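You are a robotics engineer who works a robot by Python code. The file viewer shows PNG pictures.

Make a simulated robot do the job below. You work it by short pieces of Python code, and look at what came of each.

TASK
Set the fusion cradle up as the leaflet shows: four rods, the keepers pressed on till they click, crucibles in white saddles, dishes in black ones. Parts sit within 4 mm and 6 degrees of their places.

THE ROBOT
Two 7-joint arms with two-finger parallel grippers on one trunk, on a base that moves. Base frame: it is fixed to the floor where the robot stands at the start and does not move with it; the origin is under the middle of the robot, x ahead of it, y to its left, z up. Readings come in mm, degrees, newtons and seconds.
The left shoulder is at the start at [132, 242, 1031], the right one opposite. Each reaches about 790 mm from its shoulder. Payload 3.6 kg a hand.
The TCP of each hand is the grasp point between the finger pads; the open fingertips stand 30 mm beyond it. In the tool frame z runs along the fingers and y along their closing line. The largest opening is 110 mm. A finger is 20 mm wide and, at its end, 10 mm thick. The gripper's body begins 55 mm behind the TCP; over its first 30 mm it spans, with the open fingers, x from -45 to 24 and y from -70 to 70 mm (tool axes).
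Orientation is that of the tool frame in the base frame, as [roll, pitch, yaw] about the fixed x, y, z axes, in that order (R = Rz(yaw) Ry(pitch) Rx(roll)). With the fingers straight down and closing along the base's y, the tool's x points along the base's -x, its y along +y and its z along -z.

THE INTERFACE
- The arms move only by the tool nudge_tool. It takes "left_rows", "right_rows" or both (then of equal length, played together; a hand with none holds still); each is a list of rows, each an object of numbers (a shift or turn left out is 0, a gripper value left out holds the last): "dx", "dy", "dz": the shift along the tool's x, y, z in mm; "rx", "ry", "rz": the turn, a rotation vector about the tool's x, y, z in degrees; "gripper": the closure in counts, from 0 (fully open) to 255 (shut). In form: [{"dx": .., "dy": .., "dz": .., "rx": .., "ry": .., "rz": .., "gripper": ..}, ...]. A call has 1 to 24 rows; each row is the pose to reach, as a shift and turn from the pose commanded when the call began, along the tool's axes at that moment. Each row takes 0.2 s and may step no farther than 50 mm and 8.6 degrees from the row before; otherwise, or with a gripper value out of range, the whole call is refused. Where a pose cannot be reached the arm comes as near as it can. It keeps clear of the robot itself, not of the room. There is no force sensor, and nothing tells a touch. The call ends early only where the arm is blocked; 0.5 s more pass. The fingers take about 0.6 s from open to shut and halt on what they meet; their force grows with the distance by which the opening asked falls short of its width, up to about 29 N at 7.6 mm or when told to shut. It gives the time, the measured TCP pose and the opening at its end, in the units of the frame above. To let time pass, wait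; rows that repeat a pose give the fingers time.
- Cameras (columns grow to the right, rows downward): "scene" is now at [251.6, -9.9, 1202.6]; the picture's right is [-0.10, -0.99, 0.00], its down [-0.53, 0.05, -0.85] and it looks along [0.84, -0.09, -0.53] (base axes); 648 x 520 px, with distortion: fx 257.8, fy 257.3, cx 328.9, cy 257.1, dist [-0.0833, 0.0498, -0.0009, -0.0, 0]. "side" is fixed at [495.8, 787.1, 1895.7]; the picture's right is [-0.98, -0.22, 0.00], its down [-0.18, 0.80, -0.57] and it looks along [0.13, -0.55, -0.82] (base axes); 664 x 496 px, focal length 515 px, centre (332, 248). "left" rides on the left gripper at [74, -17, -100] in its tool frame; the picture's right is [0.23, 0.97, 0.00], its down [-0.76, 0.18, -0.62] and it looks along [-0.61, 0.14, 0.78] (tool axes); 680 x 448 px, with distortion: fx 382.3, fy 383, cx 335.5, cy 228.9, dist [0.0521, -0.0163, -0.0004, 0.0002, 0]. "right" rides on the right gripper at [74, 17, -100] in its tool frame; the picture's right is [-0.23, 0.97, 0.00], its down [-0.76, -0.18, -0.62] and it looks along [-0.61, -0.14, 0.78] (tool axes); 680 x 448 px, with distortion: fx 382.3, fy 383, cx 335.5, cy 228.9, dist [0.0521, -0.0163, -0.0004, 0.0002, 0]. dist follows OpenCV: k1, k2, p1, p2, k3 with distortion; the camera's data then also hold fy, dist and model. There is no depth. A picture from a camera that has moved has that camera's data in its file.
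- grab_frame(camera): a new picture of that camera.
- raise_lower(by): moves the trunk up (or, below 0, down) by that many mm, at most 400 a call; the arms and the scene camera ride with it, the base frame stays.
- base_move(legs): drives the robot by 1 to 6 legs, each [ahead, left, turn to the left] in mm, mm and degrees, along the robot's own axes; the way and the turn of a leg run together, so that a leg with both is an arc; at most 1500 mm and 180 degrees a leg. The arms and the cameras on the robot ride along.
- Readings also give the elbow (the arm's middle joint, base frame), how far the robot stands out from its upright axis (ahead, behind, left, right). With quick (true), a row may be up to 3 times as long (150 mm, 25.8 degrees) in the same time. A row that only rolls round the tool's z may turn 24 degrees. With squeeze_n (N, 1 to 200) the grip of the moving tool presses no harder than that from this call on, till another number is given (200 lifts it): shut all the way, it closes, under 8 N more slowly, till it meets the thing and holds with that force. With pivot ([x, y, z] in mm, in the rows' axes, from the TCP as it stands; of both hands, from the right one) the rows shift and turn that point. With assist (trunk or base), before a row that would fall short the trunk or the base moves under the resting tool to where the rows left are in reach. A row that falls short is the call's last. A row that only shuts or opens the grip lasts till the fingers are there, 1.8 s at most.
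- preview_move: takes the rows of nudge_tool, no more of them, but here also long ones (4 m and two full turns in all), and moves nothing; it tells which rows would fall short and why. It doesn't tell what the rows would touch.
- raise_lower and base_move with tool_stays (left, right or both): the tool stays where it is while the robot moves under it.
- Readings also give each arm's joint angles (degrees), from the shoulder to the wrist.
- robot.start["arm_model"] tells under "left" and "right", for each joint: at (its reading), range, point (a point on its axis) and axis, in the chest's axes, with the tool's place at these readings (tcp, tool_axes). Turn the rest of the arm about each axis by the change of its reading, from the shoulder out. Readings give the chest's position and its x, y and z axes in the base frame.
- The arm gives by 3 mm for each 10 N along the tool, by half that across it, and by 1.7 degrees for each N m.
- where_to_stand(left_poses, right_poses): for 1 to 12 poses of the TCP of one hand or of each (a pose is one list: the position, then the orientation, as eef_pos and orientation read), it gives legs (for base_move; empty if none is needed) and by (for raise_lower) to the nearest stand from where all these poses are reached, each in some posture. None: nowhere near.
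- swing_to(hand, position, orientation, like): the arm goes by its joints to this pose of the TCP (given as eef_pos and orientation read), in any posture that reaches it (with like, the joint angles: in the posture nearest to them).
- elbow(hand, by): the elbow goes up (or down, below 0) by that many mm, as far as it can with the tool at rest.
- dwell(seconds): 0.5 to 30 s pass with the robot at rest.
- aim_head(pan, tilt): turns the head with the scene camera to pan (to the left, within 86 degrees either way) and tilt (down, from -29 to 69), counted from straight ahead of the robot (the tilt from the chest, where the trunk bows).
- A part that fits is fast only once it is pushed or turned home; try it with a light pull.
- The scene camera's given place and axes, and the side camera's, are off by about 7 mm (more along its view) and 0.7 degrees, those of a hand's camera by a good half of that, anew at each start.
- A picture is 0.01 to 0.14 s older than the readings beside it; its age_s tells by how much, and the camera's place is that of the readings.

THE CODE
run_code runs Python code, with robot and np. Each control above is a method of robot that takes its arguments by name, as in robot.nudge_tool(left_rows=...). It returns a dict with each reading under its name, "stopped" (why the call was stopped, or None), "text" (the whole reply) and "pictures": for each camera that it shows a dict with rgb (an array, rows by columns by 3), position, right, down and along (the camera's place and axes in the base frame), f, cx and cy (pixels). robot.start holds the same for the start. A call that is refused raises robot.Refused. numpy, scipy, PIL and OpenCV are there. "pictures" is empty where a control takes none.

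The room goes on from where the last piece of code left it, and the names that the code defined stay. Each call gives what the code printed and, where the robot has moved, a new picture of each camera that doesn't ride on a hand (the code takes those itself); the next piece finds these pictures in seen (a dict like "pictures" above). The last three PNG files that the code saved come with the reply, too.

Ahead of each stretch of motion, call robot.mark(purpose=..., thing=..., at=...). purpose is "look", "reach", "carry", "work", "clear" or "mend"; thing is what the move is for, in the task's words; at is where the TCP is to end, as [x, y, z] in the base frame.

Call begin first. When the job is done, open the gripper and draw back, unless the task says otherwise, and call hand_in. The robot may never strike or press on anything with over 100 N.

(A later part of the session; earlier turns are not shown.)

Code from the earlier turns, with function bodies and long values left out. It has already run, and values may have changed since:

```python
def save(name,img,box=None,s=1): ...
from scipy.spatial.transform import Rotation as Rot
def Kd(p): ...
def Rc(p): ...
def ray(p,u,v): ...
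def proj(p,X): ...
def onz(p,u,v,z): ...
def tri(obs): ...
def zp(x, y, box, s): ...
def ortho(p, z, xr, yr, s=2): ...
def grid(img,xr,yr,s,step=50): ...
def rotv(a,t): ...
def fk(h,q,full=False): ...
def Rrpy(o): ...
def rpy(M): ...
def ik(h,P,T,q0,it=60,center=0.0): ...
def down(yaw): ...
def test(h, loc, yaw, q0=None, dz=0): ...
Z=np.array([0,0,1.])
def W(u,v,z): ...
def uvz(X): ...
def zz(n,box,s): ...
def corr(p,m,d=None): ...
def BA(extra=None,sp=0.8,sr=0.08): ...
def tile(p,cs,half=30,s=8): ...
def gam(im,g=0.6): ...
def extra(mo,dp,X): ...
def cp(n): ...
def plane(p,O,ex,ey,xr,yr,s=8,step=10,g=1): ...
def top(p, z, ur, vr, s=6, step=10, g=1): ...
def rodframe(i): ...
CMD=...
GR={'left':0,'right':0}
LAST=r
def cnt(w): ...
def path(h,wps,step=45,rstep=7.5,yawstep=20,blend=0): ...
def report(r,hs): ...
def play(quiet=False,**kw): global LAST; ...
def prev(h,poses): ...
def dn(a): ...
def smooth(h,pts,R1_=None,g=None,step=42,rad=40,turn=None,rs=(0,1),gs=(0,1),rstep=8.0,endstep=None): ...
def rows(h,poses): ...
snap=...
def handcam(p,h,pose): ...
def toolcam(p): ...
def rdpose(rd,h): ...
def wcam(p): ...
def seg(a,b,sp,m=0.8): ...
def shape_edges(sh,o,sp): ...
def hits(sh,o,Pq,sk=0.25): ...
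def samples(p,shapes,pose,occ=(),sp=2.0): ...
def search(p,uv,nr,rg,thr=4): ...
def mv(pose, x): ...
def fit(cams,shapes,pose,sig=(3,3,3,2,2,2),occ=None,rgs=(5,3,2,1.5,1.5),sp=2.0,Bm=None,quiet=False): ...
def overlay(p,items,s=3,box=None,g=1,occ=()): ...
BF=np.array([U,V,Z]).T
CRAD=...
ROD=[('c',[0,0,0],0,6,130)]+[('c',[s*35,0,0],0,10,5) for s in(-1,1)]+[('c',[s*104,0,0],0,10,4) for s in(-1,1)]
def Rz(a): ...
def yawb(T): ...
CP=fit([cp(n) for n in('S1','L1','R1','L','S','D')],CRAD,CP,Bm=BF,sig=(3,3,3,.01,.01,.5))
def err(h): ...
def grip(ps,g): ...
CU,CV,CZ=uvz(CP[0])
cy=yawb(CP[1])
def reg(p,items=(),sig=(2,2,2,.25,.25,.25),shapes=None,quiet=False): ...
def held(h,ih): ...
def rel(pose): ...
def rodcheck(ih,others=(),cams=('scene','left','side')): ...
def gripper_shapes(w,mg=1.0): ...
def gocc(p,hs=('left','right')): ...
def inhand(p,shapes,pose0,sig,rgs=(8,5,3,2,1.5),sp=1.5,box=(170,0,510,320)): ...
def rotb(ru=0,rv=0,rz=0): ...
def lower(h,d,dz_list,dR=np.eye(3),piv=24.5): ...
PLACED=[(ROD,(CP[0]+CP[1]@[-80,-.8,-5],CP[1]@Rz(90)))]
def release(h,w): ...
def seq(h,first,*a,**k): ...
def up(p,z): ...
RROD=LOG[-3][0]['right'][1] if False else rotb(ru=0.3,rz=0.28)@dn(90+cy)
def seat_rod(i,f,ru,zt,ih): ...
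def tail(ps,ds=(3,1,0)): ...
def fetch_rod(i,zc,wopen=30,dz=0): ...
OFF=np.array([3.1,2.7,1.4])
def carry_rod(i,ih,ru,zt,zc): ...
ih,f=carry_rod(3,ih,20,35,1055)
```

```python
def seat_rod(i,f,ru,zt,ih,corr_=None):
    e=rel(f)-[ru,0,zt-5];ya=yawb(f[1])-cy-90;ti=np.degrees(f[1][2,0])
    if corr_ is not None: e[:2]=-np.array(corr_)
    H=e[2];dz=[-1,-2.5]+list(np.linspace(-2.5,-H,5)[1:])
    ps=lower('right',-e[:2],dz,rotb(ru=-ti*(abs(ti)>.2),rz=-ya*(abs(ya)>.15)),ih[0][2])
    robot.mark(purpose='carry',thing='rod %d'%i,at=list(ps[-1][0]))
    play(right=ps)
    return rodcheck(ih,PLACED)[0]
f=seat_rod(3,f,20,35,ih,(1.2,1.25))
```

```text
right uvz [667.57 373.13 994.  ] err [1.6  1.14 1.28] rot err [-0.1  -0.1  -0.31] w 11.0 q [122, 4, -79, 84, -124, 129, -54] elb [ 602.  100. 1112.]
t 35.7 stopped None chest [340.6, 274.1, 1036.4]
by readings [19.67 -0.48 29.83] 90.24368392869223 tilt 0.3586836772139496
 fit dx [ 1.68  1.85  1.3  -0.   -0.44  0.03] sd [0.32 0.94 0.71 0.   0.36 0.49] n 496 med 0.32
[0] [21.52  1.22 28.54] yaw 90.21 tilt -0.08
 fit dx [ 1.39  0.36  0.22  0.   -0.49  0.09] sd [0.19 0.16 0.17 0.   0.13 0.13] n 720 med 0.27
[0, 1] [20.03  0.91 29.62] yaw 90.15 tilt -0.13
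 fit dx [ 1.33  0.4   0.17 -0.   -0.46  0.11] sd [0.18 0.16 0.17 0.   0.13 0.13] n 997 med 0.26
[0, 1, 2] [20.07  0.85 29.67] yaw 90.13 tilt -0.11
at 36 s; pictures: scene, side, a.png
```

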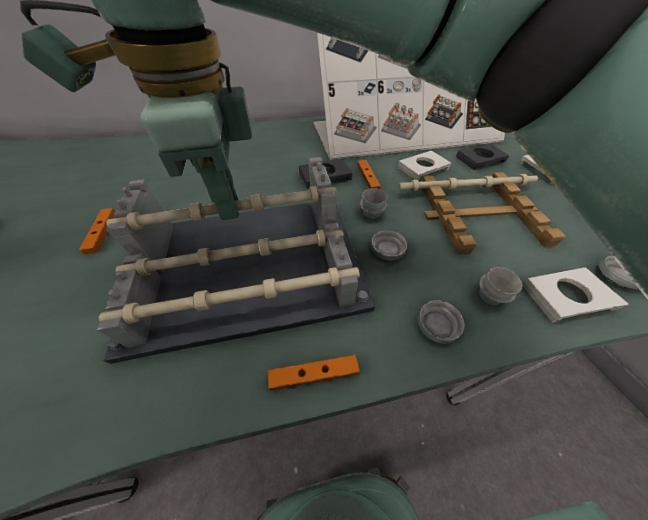

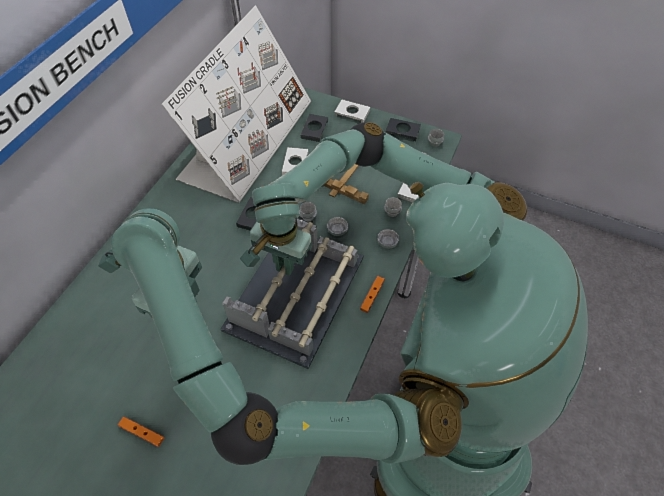

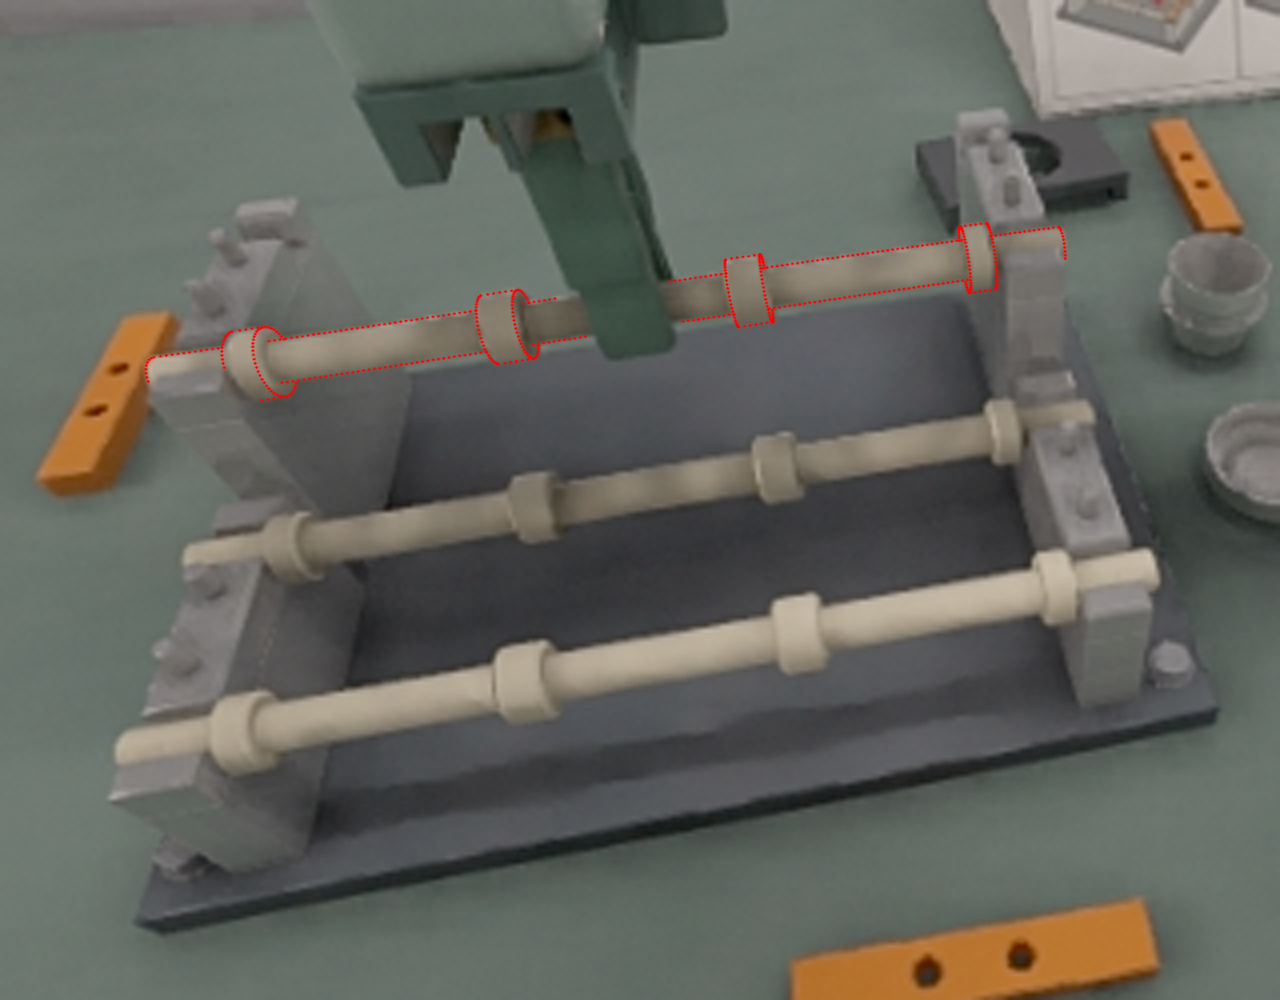

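```python
PLACED.append((ROD,(CP[0]+CP[1]@[20,.8,30],CP[1]@Rz(90))))
ih=fetch_rod(4,1055)
assert 10<LAST['right_width']<12.5 and ih[0][2]<27.6 and abs(ih[0][0])<5
OFF=np.array([2.3,2.3,1.2])
ih,f=carry_rod(4,ih,80,35,1055)
```

```text
right uvz [733.87 -24.01 922.7 ] err [-2.45 -0.73  0.7 ] rot err [-0.18  0.22 -0.19] w 11.0 q [124, 58, -96, 93, -122, 119, -90] elb [ 480. -157. 1078.]
t 40.4 stopped None chest [340.5, 273.8, 1036.1]
 fit dx [-0.23 -0.28  1.28 -0.    0.09  0.03] sd [0.4  0.17 0.7  0.   0.51 0.19] n 139 med 0.22
 in hand [ 0.27 -0.28 25.28] [0.   0.09 0.03]
every row is in reach
right uvz [ 726.98  371.44 1012.6 ] err [ 1.35 -0.32  1.39] rot err [-0.3  -0.   -0.22] w 11.0 q [126, -1, -84, 65, -122, 129, -69] elb [ 594.  123. 1135.]
t 44.4 stopped None chest [339.7, 274.8, 1038.6]
 fit dx [-0.25 -0.05  0.23 -0.    0.27  0.04] sd [0.36 0.17 0.68 0.   0.52 0.18] n 148 med 0.21
 in hand [ 0.02 -0.33 25.51] [0.   0.36 0.06]
by readings [79.   -2.93 48.96] 90.0011325375308 tilt 0.3591456299031121
 fit dx [ 1.99  1.94  0.74  0.   -0.17 -0.01] sd [0.28 0.88 0.5  0.   0.29 0.52] n 551 med 0.31
[0] [80.95 -0.93 48.23] yaw 90.01 tilt 0.19
 fit dx [ 2.16  0.79  0.26 -0.   -0.32  0.08] sd [0.22 0.19 0.18 0.   0.13 0.13] n 830 med 0.34
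[0, 1] [79.79 -0.76 48.72] yaw 89.92 tilt 0.04
 fit dx [ 2.34  0.81  0.27 -0.   -0.33  0.05] sd [0.19 0.18 0.18 0.   0.12 0.12] n 1188 med 0.33
[0, 1, 2] [79.82 -0.59 48.71] yaw 89.95 tilt 0.03
at 44 s; pictures: scene, side, b.png, a.png
```

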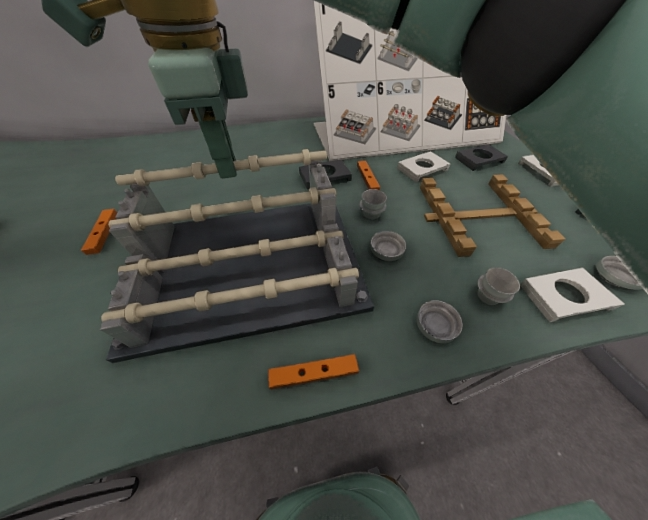

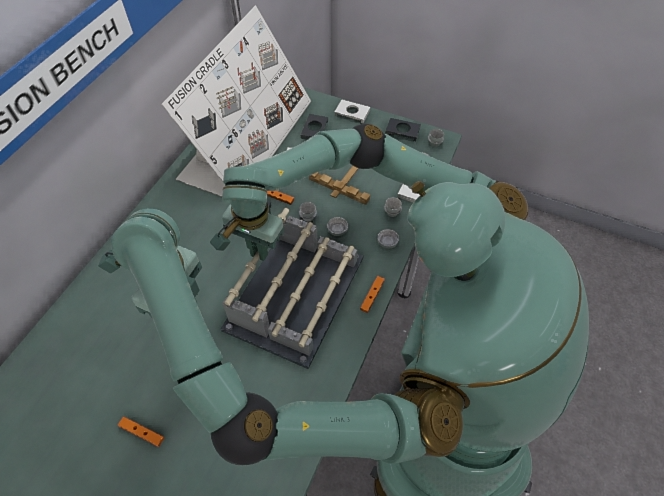

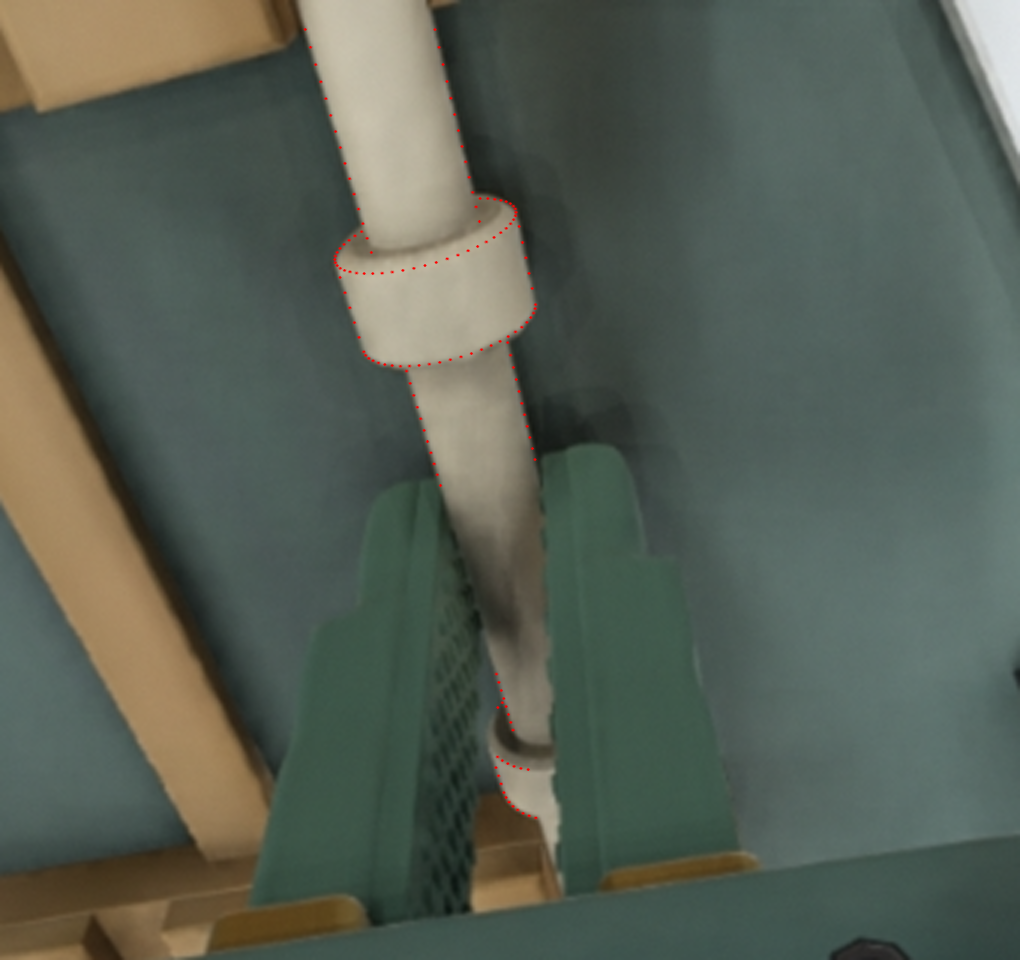

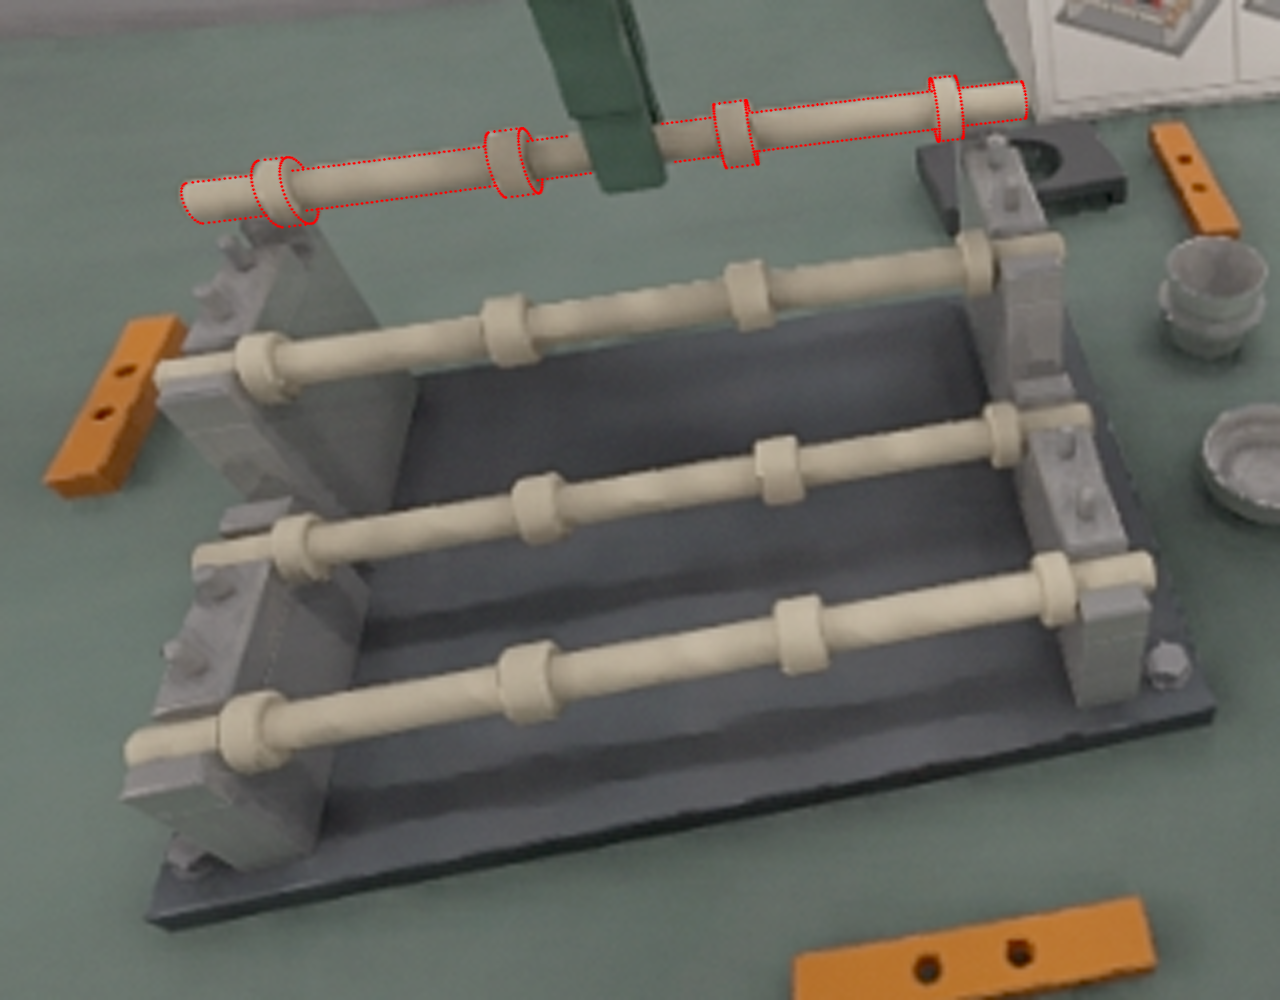

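```python
f=seat_rod(4,f,80,35,ih,(0.1,0.3))
KEEP=[('b',[0,0,0],[46,9,5]),('o',[-12,0,0],2,3.3,5,'t'),('o',[12,0,0],2,3.3,5,'t')]
KP={1:(W(487,309,885),Rz(-11+87.4)),2:(W(816.6,142.4,885),Rz(-11-1)),3:(W(767.2,601.3,885),Rz(-11)),4:(np.array([905,606.9,885.])+[-2,8,0],Rz(-11+2))}
ims=[]
for k,ns in((1,('S','D','S1','L')),(2,('S','D','S1','R1')),(3,('D','S1','L1')),(4,('S','D'))):
    cams=[cp(n) for n in ns]
    KP[k]=fit(cams,KEEP,KP[k],Bm=BF,sig=(4,4,1,.001,.001,3),occ=[[(CRAD,CP)]]*len(cams),rgs=(5,3,2,1.5,1.5));print(k,uvz(KP[k][0]),yawb(KP[k][1]))
    for q in cams[-2:]:
        u,v=proj(q,KP[k][0]).astype(int);u=np.clip(u,50,q['rgb'].shape[1]-50);v=np.clip(v,40,q['rgb'].shape[0]-40)
        ims.append(overlay(q,[(KEEP,KP[k])],4,(u-50,v-40,u+50,v+40)))
save('b.png',np.vstack([np.hstack(ims[:4]),np.hstack(ims[4:])]))
```

```text
right uvz [726.36 372.03 995.  ] err [ 0.63 -0.03  2.51] rot err [-0.3  -0.1  -0.22] w 11.0 q [124, 0, -83, 67, -124, 128, -67] elb [ 600.  120. 1118.]
t 46.0 stopped None chest [339.2, 275.0, 1036.1]
by readings [78.42 -2.33 31.36] 90.0017594709177 tilt 0.3592532276219563
 fit dx [ 1.19  1.41  0.55 -0.   -0.34 -0.18] sd [0.3  0.99 0.61 0.   0.35 0.57] n 526 med 0.27
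[0] [79.83 -1.14 30.82] yaw 90.18 tilt 0.02
 fit dx [ 1.29  1.03  0.42 -0.   -0.45 -0.04] sd [0.18 0.21 0.2  0.   0.15 0.17] n 780 med 0.27
[0, 1] [79.45 -1.04 30.95] yaw 90.05 tilt -0.09
 fit dx [ 1.28  1.07  0.41 -0.   -0.43 -0.06] sd [0.17 0.2  0.19 0.   0.14 0.16] n 1077 med 0.25
[0, 1, 2] [79.49 -1.05 30.96] yaw 90.06 tilt -0.07
 fit dx [ 0.23  0.16 -0.62 -0.   -0.    0.  ] sd [0.21 0.25 0.41 0.   0.   0.27] n 753 med 0.24
1 [487.23 309.16 884.38] 87.40060949715621
 fit dx [-0.14 -0.03  0.3  -0.   -0.   -0.56] sd [0.58 0.21 0.42 0.   0.   0.37] n 758 med 0.20
2 [816.46 142.37 885.3 ] -1.559229811101062
 fit dx [ 1.06  0.58 -0.64 -0.   -0.    0.1 ] sd [0.49 0.26 0.35 0.   0.   0.4 ] n 553 med 0.30
3 [768.26 601.88 884.36] 0.09988954414433238
 fit dx [ 8.95 -6.26 -0.11  0.   -0.   -2.1 ] sd [0.99 0.29 0.43 0.   0.   0.61] n 362 med 0.27
4 [778.04 769.64 884.89] -0.1026290670708363
at 46 s; pictures: scene, side, a.png, b.png
```

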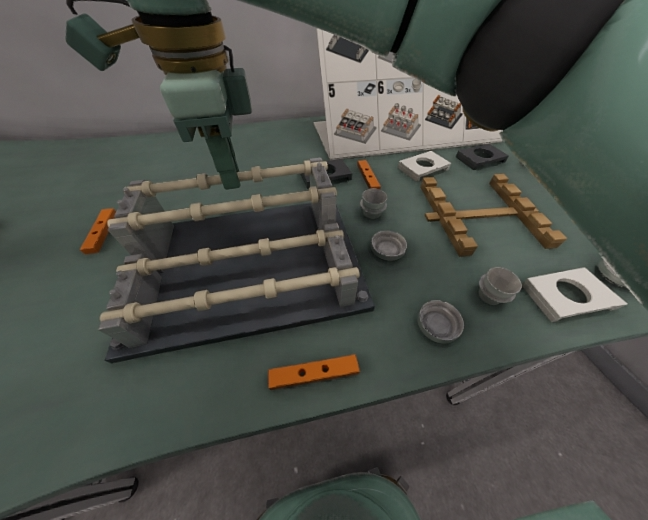

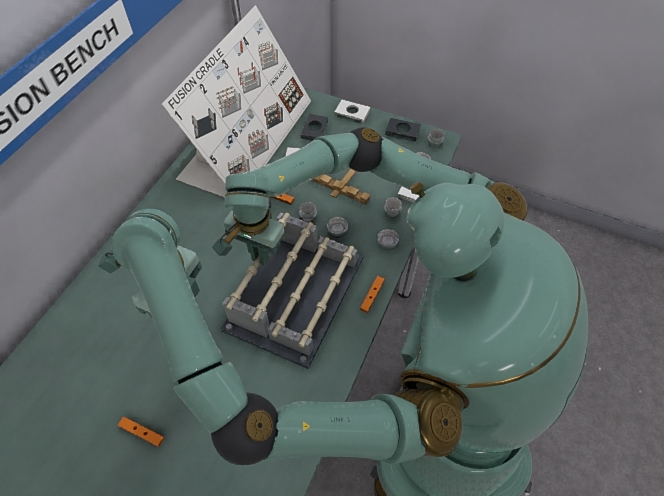

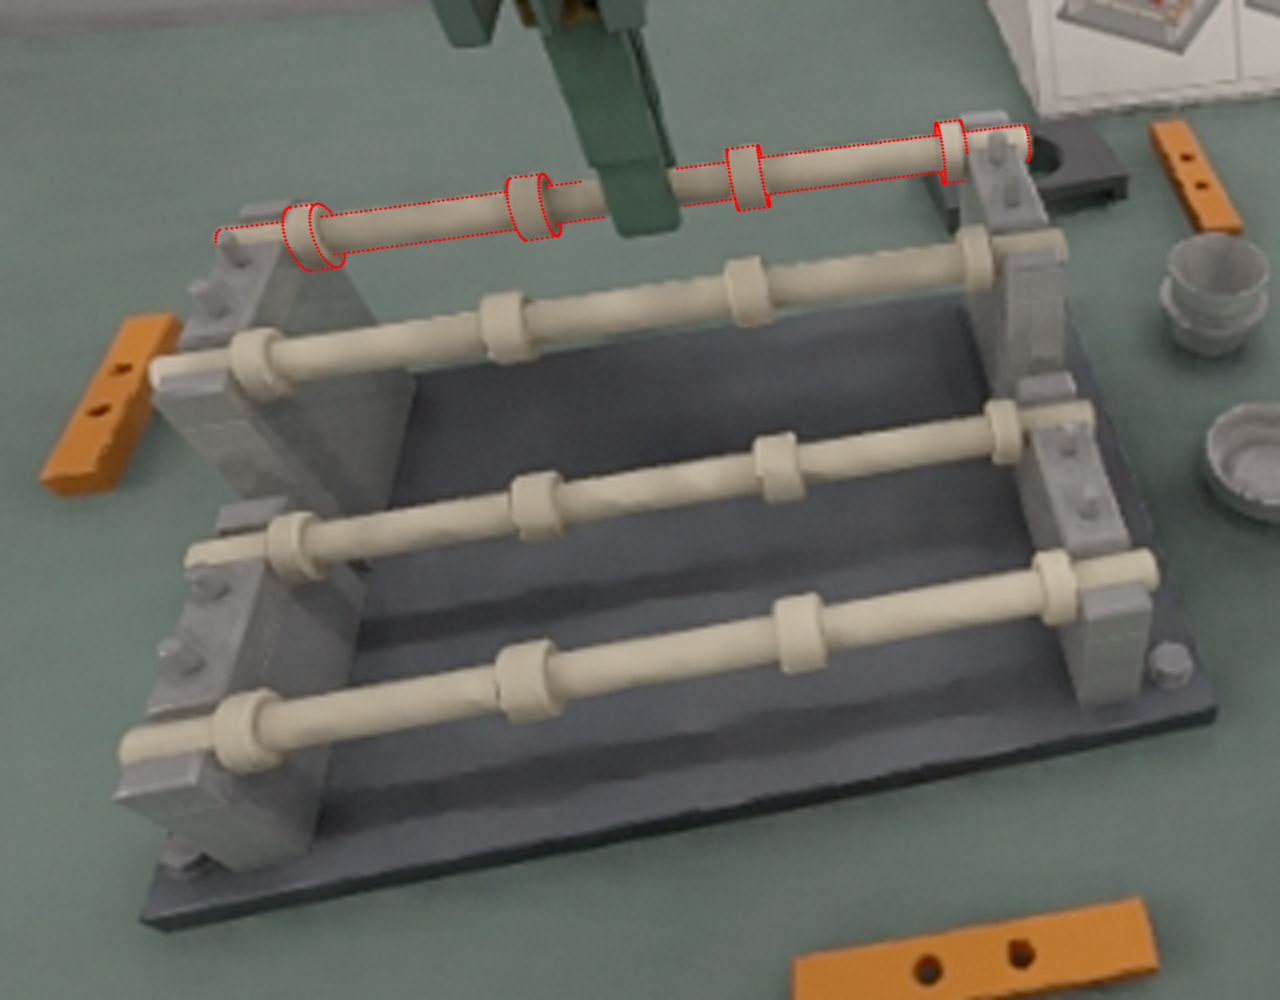

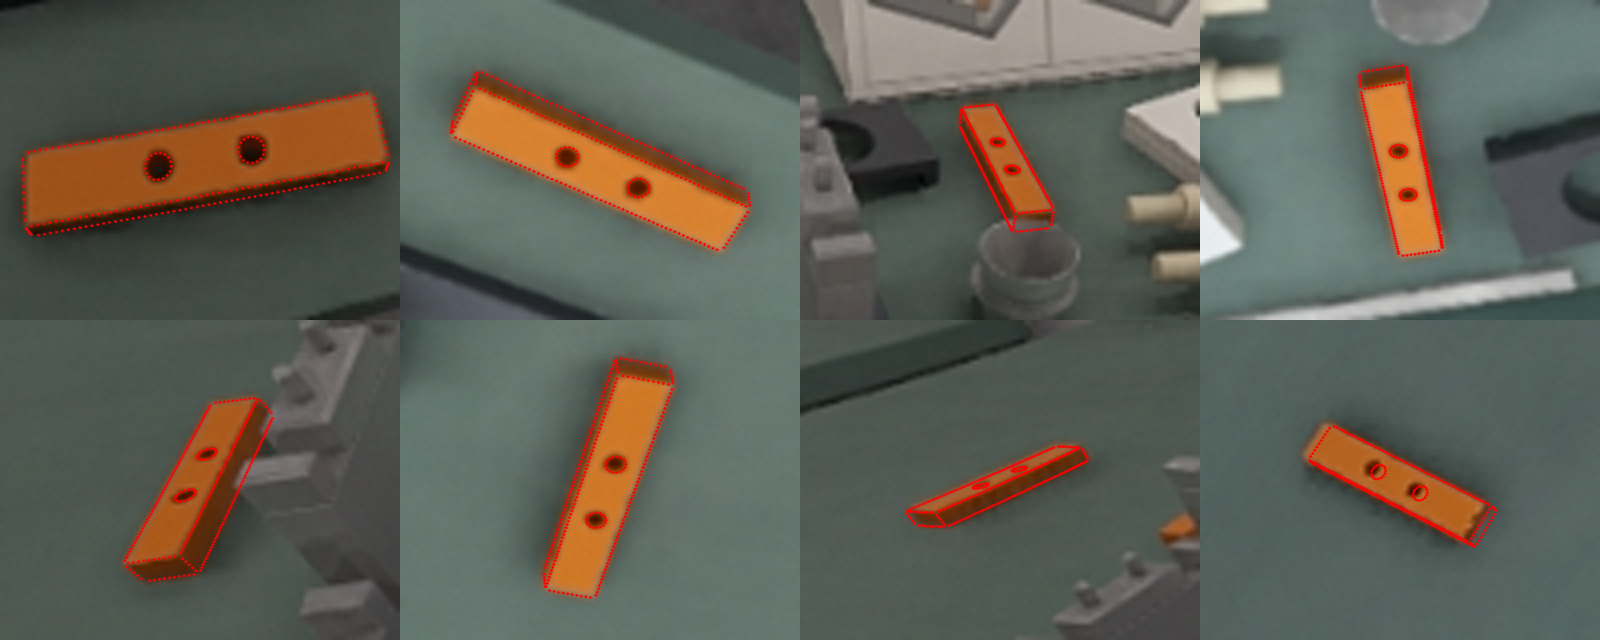

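```python
PLACED.append((ROD,(CP[0]+CP[1]@[80,-1,30],CP[1]@Rz(90))))
for nm,a,b in(('TL',(292,119),(162,103)),('TR',(447.5,121),(256,5)),('BL',(288,227),(239,201)),('BR',(443,233),(311,101))):
    X,e=tri([(cp('S'),*a),(cp('D'),*b)]);print(nm,uvz(X),e)
p0=CMD['right'][0]
for yw in(178.4,-1.6):
    tg=up(KP[2][0],912)
    ps=smooth('right',[up(p0,1050),up(tg,1050),tg],dn(yw),cnt(34),rs=(.1,.75));print(yw);prev('right',ps)
    ps=seq('right',ps,[up(tg,1050),W(697.6,256,1050),W(697.6,256,1000)],dn(180 if yw>90 else 0));prev('right',ps)
p0=CMD['left'][0]
for k in(3,4):
    tg=up(KP[k][0],912)
    ps=smooth('left',[up(tg,1050),tg],dn(0));ps=seq('left',ps,[up(tg,1050),W(597.6,492,1050),W(597.6,492,965)]);prev('left',ps)
```

```text
TL [1041.52  199.36 1144.22] [1.44 1.44]
TR [1039.3  -219.32 1143.77] [0.92 0.92]
BL [893.12 199.16 884.17] [0.67 0.67]
BR [ 890.44 -220.07  883.88] [0.61 0.61]
178.4
right hand would fall short: row 12, 13, 14 (row 12: joint 7 at its end (1 is at the shoulder); short by 23.0 mm and 8.0 degrees; another posture of the arm reaches the last pose; with assist the robot looks for a place from which the rows are in reach)
right hand would fall short: row 12, 13, 14, 16, 17, 18, 19 (row 12: joint 7 at its end (1 is at the shoulder); short by 23.0 mm and 8.0 degrees; another posture of the arm reaches the last pose; with assist the robot looks for a place from which the rows are in reach)
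-1.6
every row is in reach
every row is in reach
every row is in reach
every row is in reach
at 46 s; pictures: scene, side
```

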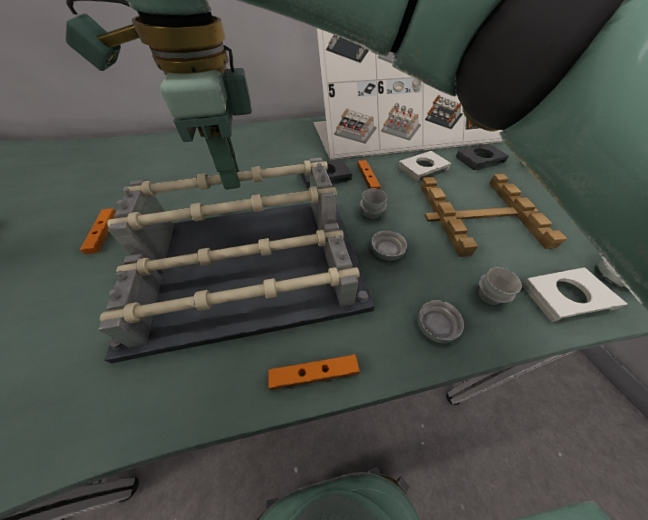

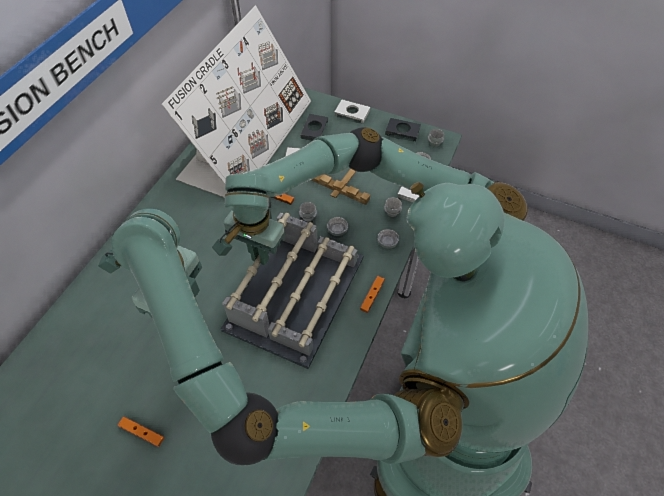

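```python
h='right';p0=CMD[h][0]-Z*0.8
robot.mark(purpose='clear',thing='rod',at=list(up(p0,1050)))
play(right=[(p0,CMD[h][1],cnt(32))],quiet=True)
tg=up(KP[2][0],948)
ps=tail(smooth(h,[up(p0,1055),up(tg,1055),tg],dn(yawb(KP[2][1])),cnt(36),rs=(.13,.8),endstep=8,rad=45),(3,0))
robot.mark(purpose='reach',thing='keeper',at=list(up(tg,912)))
play(right=ps)
def look(h,shapes,pose,sig=(4,4,2,.001,.001,2),rgs=(10,6,3,2,1.5),occ=(),name='a.png',box=(120,0,560,330),g=1):
    p=snap(h);q=wcam(p);oc=gocc(p)+list(occ)
    f=fit([q],shapes,pose,Bm=BF,sig=sig,occ=[oc],rgs=rgs,sp=1.5);print(' seen at',uvz(f[0]),'yaw %.2f'%yawb(f[1]))
    save(name,overlay(q,[(shapes,f)],3,box,occ=oc,g=g));return f
f=look(h,KEEP,KP[2])
```

```text
right uvz [816.75 139.71 948.9 ] err [ 0.28 -2.66  0.9 ] rot err [-0.1   0.1  -0.44] w 35.3 q [115, 27, -80, 68, -137, 131, -4] elb [ 588.  -24. 1071.]
t 50.6 stopped None chest [339.1, 274.6, 1036.2]
 fit dx [-1.45 -1.16 -1.03  0.   -0.   -0.03] sd [0.24 0.12 0.65 0.   0.   0.18] n 256 med 0.35
 seen at [815.01 141.21 884.27] yaw -1.59
at 51 s; pictures: scene, side, a.png
```

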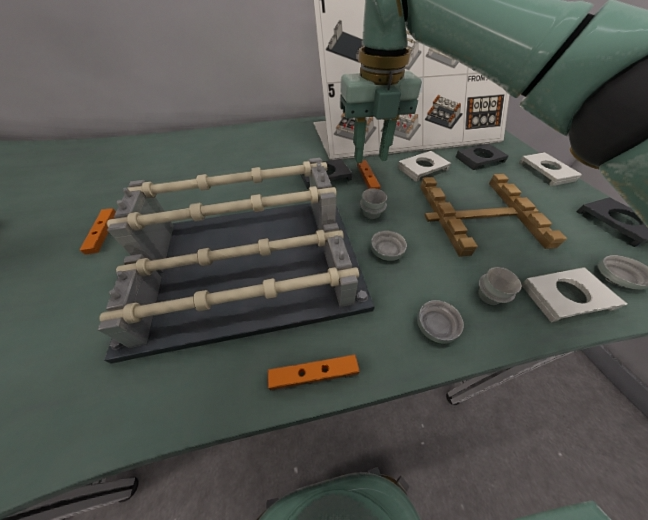

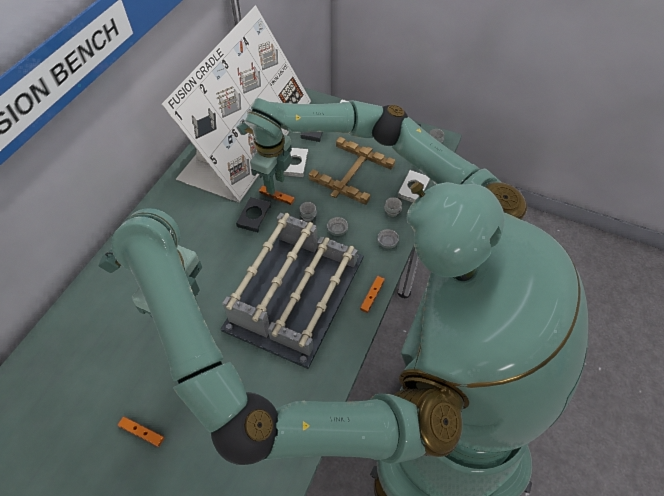

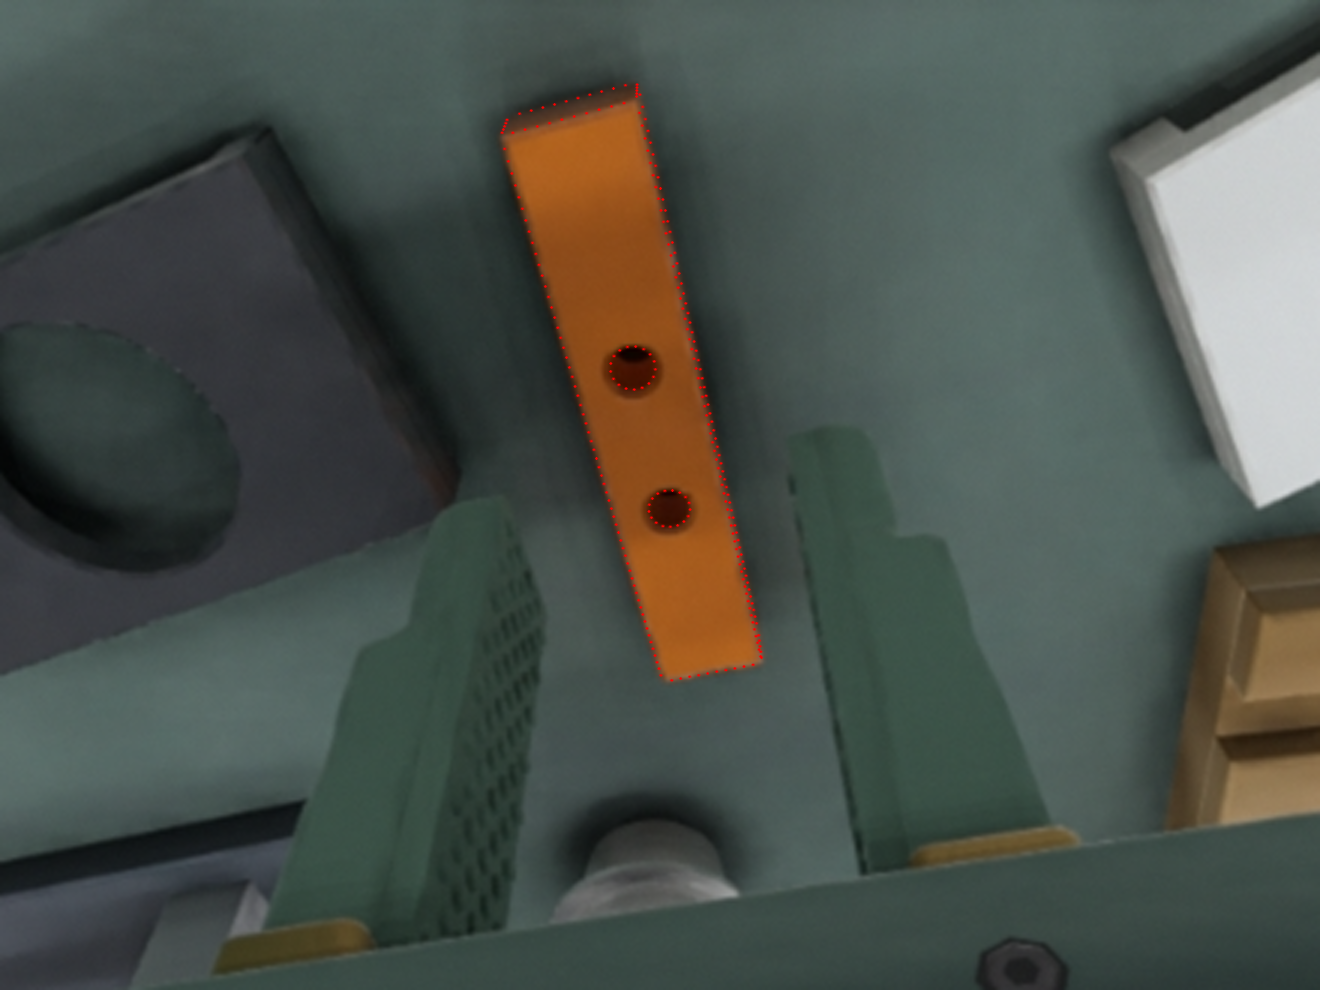

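```python
KEEP=[('b',[0,0,0],[46,9,5]),('o',[-12,0,0],2,4.1,5,'t'),('o',[12,0,0],2,4.1,5,'t')]
FLIP=np.diag([1.,-1,-1])
def pick(h,f,zoff,w,yawoff=0,thing='keeper',g=255,**kw):
    e=err(h);tg=f[0]+Z*zoff-e*0.8
    ye=yawb(Rrpy(LAST[h+'_orientation']))-yawb(CMD[h][1]);ye=(ye+180)%360-180
    Rg=dn(yawb(f[1])+yawoff-ye*.8)
    p0=CMD[h][0];mid=up(tg,p0[2]-.4*(p0[2]-tg[2]))
    ps=tail(smooth(h,[mid,tg],Rg,cnt(w),rs=(0,.5),gs=(0,.5),endstep=5,rad=8),(2,0))
    robot.mark(purpose='reach',thing=thing,at=list(tg))
    play(**{h:grip(ps,g)},**kw)
pick('right',f,27,30)
ihk,im=inhand(snap('right'),KEEP,(np.array([0,0,27.]),FLIP),(3,1,2,.5,1,1));save('a.png',im)
```

```text
right uvz [816.56 141.71 913.8 ] err [ 1.78 -1.63  3.25] rot err [-0.19  0.3  -0.17] w 17.0 q [110, 28, -79, 71, -137, 127, -1] elb [ 589.  -28. 1047.]
t 52.2 stopped None chest [339.2, 274.6, 1036.2]
 fit dx [ 0.41  0.04  0.21  0.13 -0.22 -0.27] sd [0.28 0.14 0.58 0.48 0.68 0.21] n 146 med 0.29
 in hand [ 0.41  0.04 27.21] [-179.87   -0.22   -0.27]
at 52 s; pictures: scene, side, a.png
```

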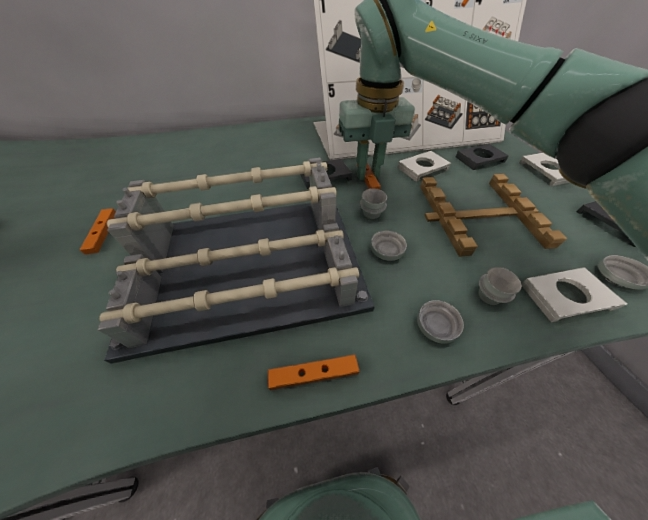

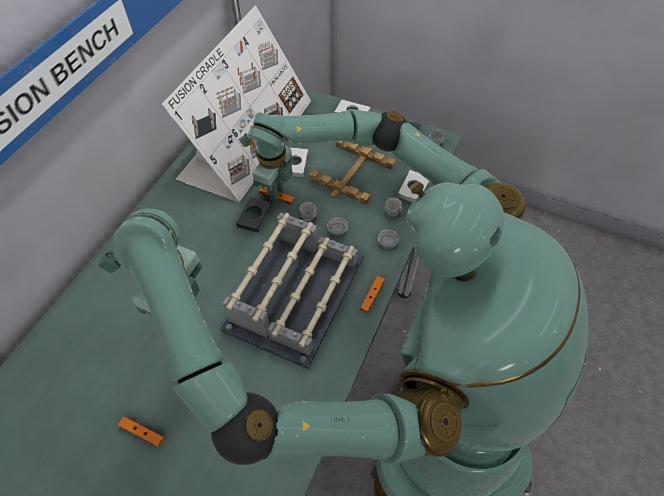

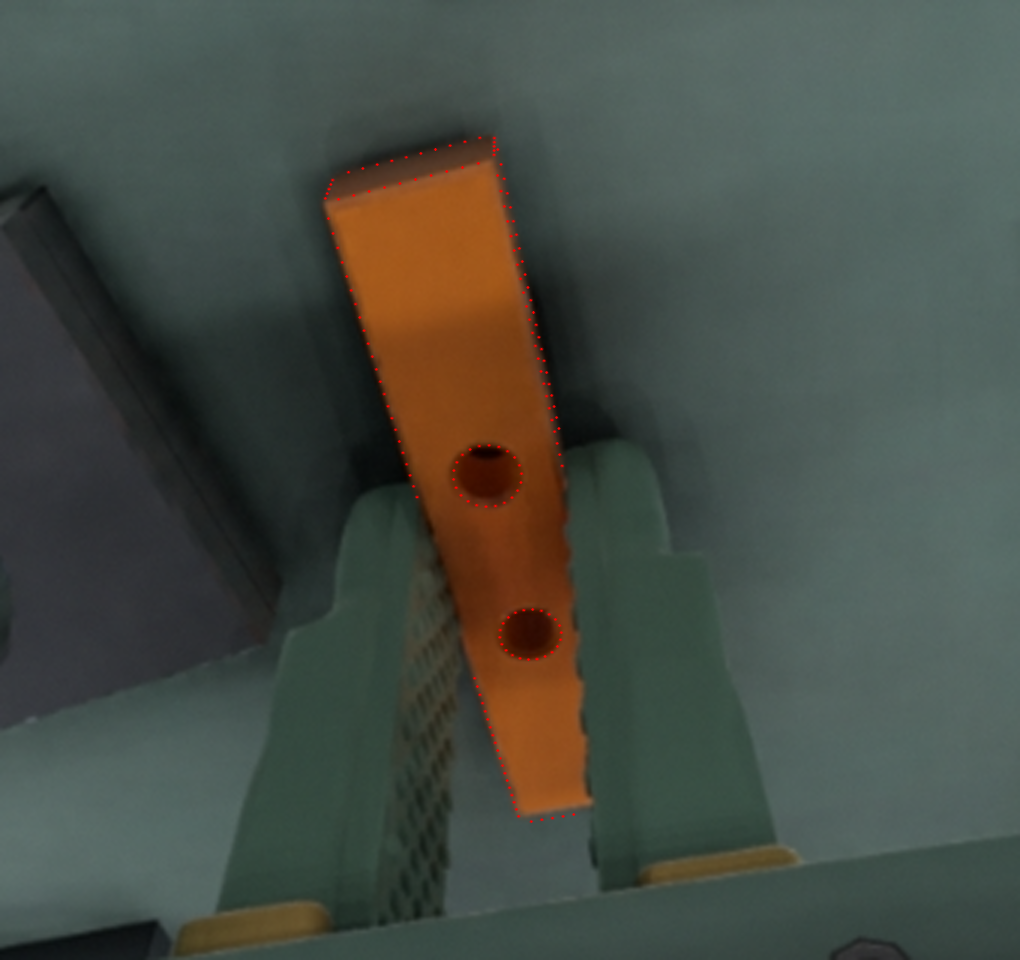

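```python
def inhand(p,shapes,pose0,sig,rgs=(8,5,3,2,1.5),sp=1.5,box=(170,0,510,320),g=1):
    q=toolcam(p);s=gripper_shapes(p['read'][p['cam']+'_width']+1.5,0.2);oc=[([('b',[-10,0,-70],[35.5,72,15.5],'none')]+s[3:],(np.zeros(3),np.eye(3)))]
    f=fit([q],shapes,pose0,sig=sig,occ=[oc],rgs=rgs,sp=sp);print(' in hand',f[0],Rot.from_matrix(f[1]@pose0[1].T).as_rotvec(degrees=True));return f,overlay(q,[(shapes,f)],3,box,occ=oc,g=g)
KEEP=[('b',[0,0,0],[45.8,8.8,4.8]),('o',[-12,0,0],2,4.0,5,'t'),('o',[12,0,0],2,4.0,5,'t')]
Rx=snap('right')
for z0 in(26,28,30):
    ihk,im=inhand(Rx,KEEP,(np.array([0,0,z0*1.]),FLIP),(3,1,3,.3,.5,1),sp=1)
save('a.png',im)
```

```text
fit dx [ 0.93  0.03  0.33  0.04  0.2  -0.19] sd [0.22 0.12 0.51 0.29 0.42 0.17] n 241 med 0.31
 in hand [ 0.93  0.03 26.33] [ 0.04  0.2  -0.19]
 fit dx [ 0.91  0.01 -1.61  0.04  0.18 -0.19] sd [0.22 0.12 0.5  0.29 0.42 0.17] n 239 med 0.31
 in hand [ 0.91  0.01 26.39] [ 0.04  0.18 -0.19]
 fit dx [ 0.88 -0.01 -3.53  0.04  0.18 -0.19] sd [0.22 0.12 0.51 0.29 0.42 0.17] n 238 med 0.32
 in hand [ 0.88 -0.01 26.47] [ 0.04  0.18 -0.19]
at 52 s; pictures: a.png
```

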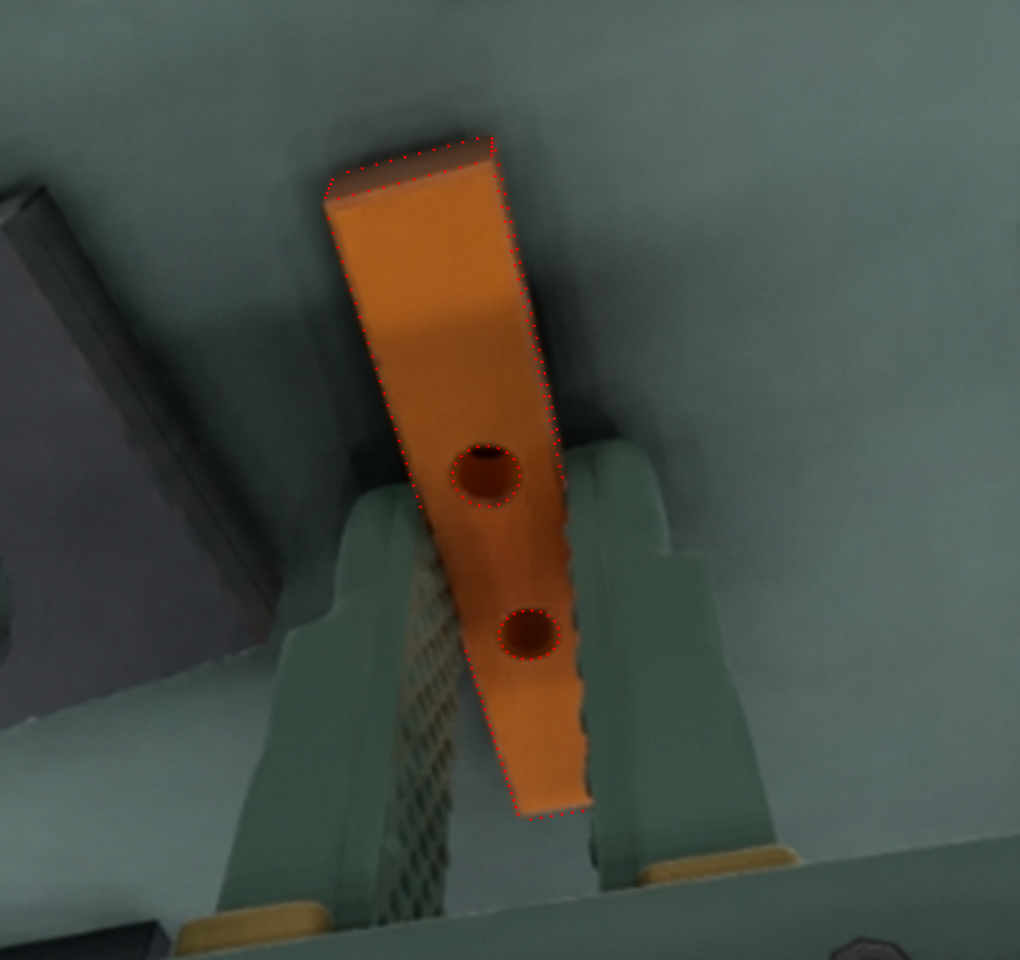

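```python
KEEP=[('b',[0,0,0],[45.4,8.9,4.9]),('o',[-12,0,0],2,4.0,5,'t'),('o',[12,0,0],2,4.0,5,'t')]
ihk,im=inhand(Rx,KEEP,(np.array([0.5,0,27.]),FLIP),(3,1,3,.3,.5,1),sp=1)
def carry(h,ih,relpos,Rg,zc,off,thing,rs=(.15,.8),turn=None,via=()):
    p0=CMD[h][0];tg=CP[0]+CP[1]@np.array(relpos,float)-Rg@ih[0]-W(*off)
    ps=tail(smooth(h,[up(p0,zc)]+list(via)+[up(tg,zc),tg],Rg,rs=rs,endstep=6,rad=45,turn=turn),(2,0))
    t=robot.preview_move(**{h+'_rows':rows(h,ps[-24:])})['text'];print(t,len(ps));assert 'every row' in t
    robot.mark(purpose='carry',thing=thing,at=list(tg))
    play(**{h:ps})
def check(h,shapes,ih,cams,box=None,sig=(2,2,2,.3,.3,.7),rgs=(4,2,1.5,1.5),g_=0.7):
    g=held(h,ih);ps=[snap(c) for c in cams];it=[(shapes,g)]+PLACED
    qs=[]
    for p in ps: qs.append(reg(p,it,quiet=p['cam']!=h))
    oc=[gocc(p)+[(CRAD,CP)]+PLACED for p in ps]
    def show(n,f):
        t=np.degrees(CP[1].T@f[1][:,2]*np.sign(f[1][2,2]));print(n,rel(f),'yaw %.2f'%(yawb(f[1])-cy),'up leans',t[:2])
    show('readings',g)
    for sel in [[i] for i in range(len(cams)) if cams[i]==h]+[list(range(len(cams)))]:
        f=fit([qs[i] for i in sel],shapes,g,Bm=BF,sig=sig,occ=[oc[i] for i in sel],rgs=rgs,sp=1.2);show([cams[i] for i in sel],f)
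    ims=[]
    for q,o in zip(qs,oc):
        u,v=proj(q,f[0]).astype(int);hw=150 if q['cam']==h else 50;s=2 if q['cam']==h else 6
        u=int(np.clip(u,hw,q['rgb'].shape[1]-hw));v=int(np.clip(v,hw,q['rgb'].shape[0]-hw))
        ims.append(overlay(q,[(shapes,f)],s,(u-hw,v-hw,u+hw,v+hw),g=g_,occ=o))
    save('a.png',np.hstack(ims))
    for q in qs:
        if q['cam']==h: save('b.png',overlay(q,[(CRAD,CP)],2,None,occ=gocc(q)+[(shapes,f)]+PLACED))
    return f
carry('right',ihk,(50,-118,35+20),dn(cy+0.4),1050,(1.5,0.5,1.5),'keeper')
ihk,im=inhand(snap('right'),KEEP,ihk,(3,1,3,.3,.5,1),sp=1,rgs=(3,2,1.5))
f=check('right',KEEP,ihk,('right','scene','side'))
```

```text
fit dx [ 0.85  0.16 -0.98  0.09  0.06 -0.26] sd [0.21 0.12 0.51 0.29 0.42 0.17] n 259 med 0.38
 in hand [ 1.35  0.16 26.02] [ 0.09  0.06 -0.26]
every row is in reach 11
right uvz [ 695.36  257.41 1019.8 ] err [0.48 1.39 2.16] rot err [ 0.   -0.3  -0.34] w 17.0 q [123, 21, -76, 91, -129, 138, 20] elb [ 588.    5. 1112.]
t 54.7 stopped None chest [340.2, 275.5, 1037.6]
 fit dx [-0.03 -0.07  0.19  0.06 -0.02  0.11] sd [0.21 0.12 0.52 0.29 0.42 0.18] n 251 med 0.38
 in hand [ 1.32  0.09 26.2 ] [ 0.06 -0.02  0.11]
 fit dx [-0.3  -0.73  0.87 -0.13 -0.04  0.15] sd [0.18 0.27 0.52 0.19 0.2  0.06] n 324 med 0.42
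readings [  49.09 -117.05   55.48] yaw 0.21 up leans [-0.33 -0.16]
 fit dx [ 0.13  0.44 -0.98  0.07  0.03 -0.18] sd [0.19 0.12 0.49 0.29 0.28 0.17] n 202 med 0.31
['right'] [  49.22 -116.61   54.5 ] yaw 0.03 up leans [-0.3  -0.22]
 fit dx [-0.37  0.8  -3.01 -0.02  0.02 -0.22] sd [0.13 0.09 0.3  0.29 0.27 0.15] n 550 med 0.28
['right', 'scene', 'side'] [  48.72 -116.25   52.47] yaw -0.01 up leans [-0.31 -0.14]
at 55 s; pictures: scene, side, a.png, b.png
```

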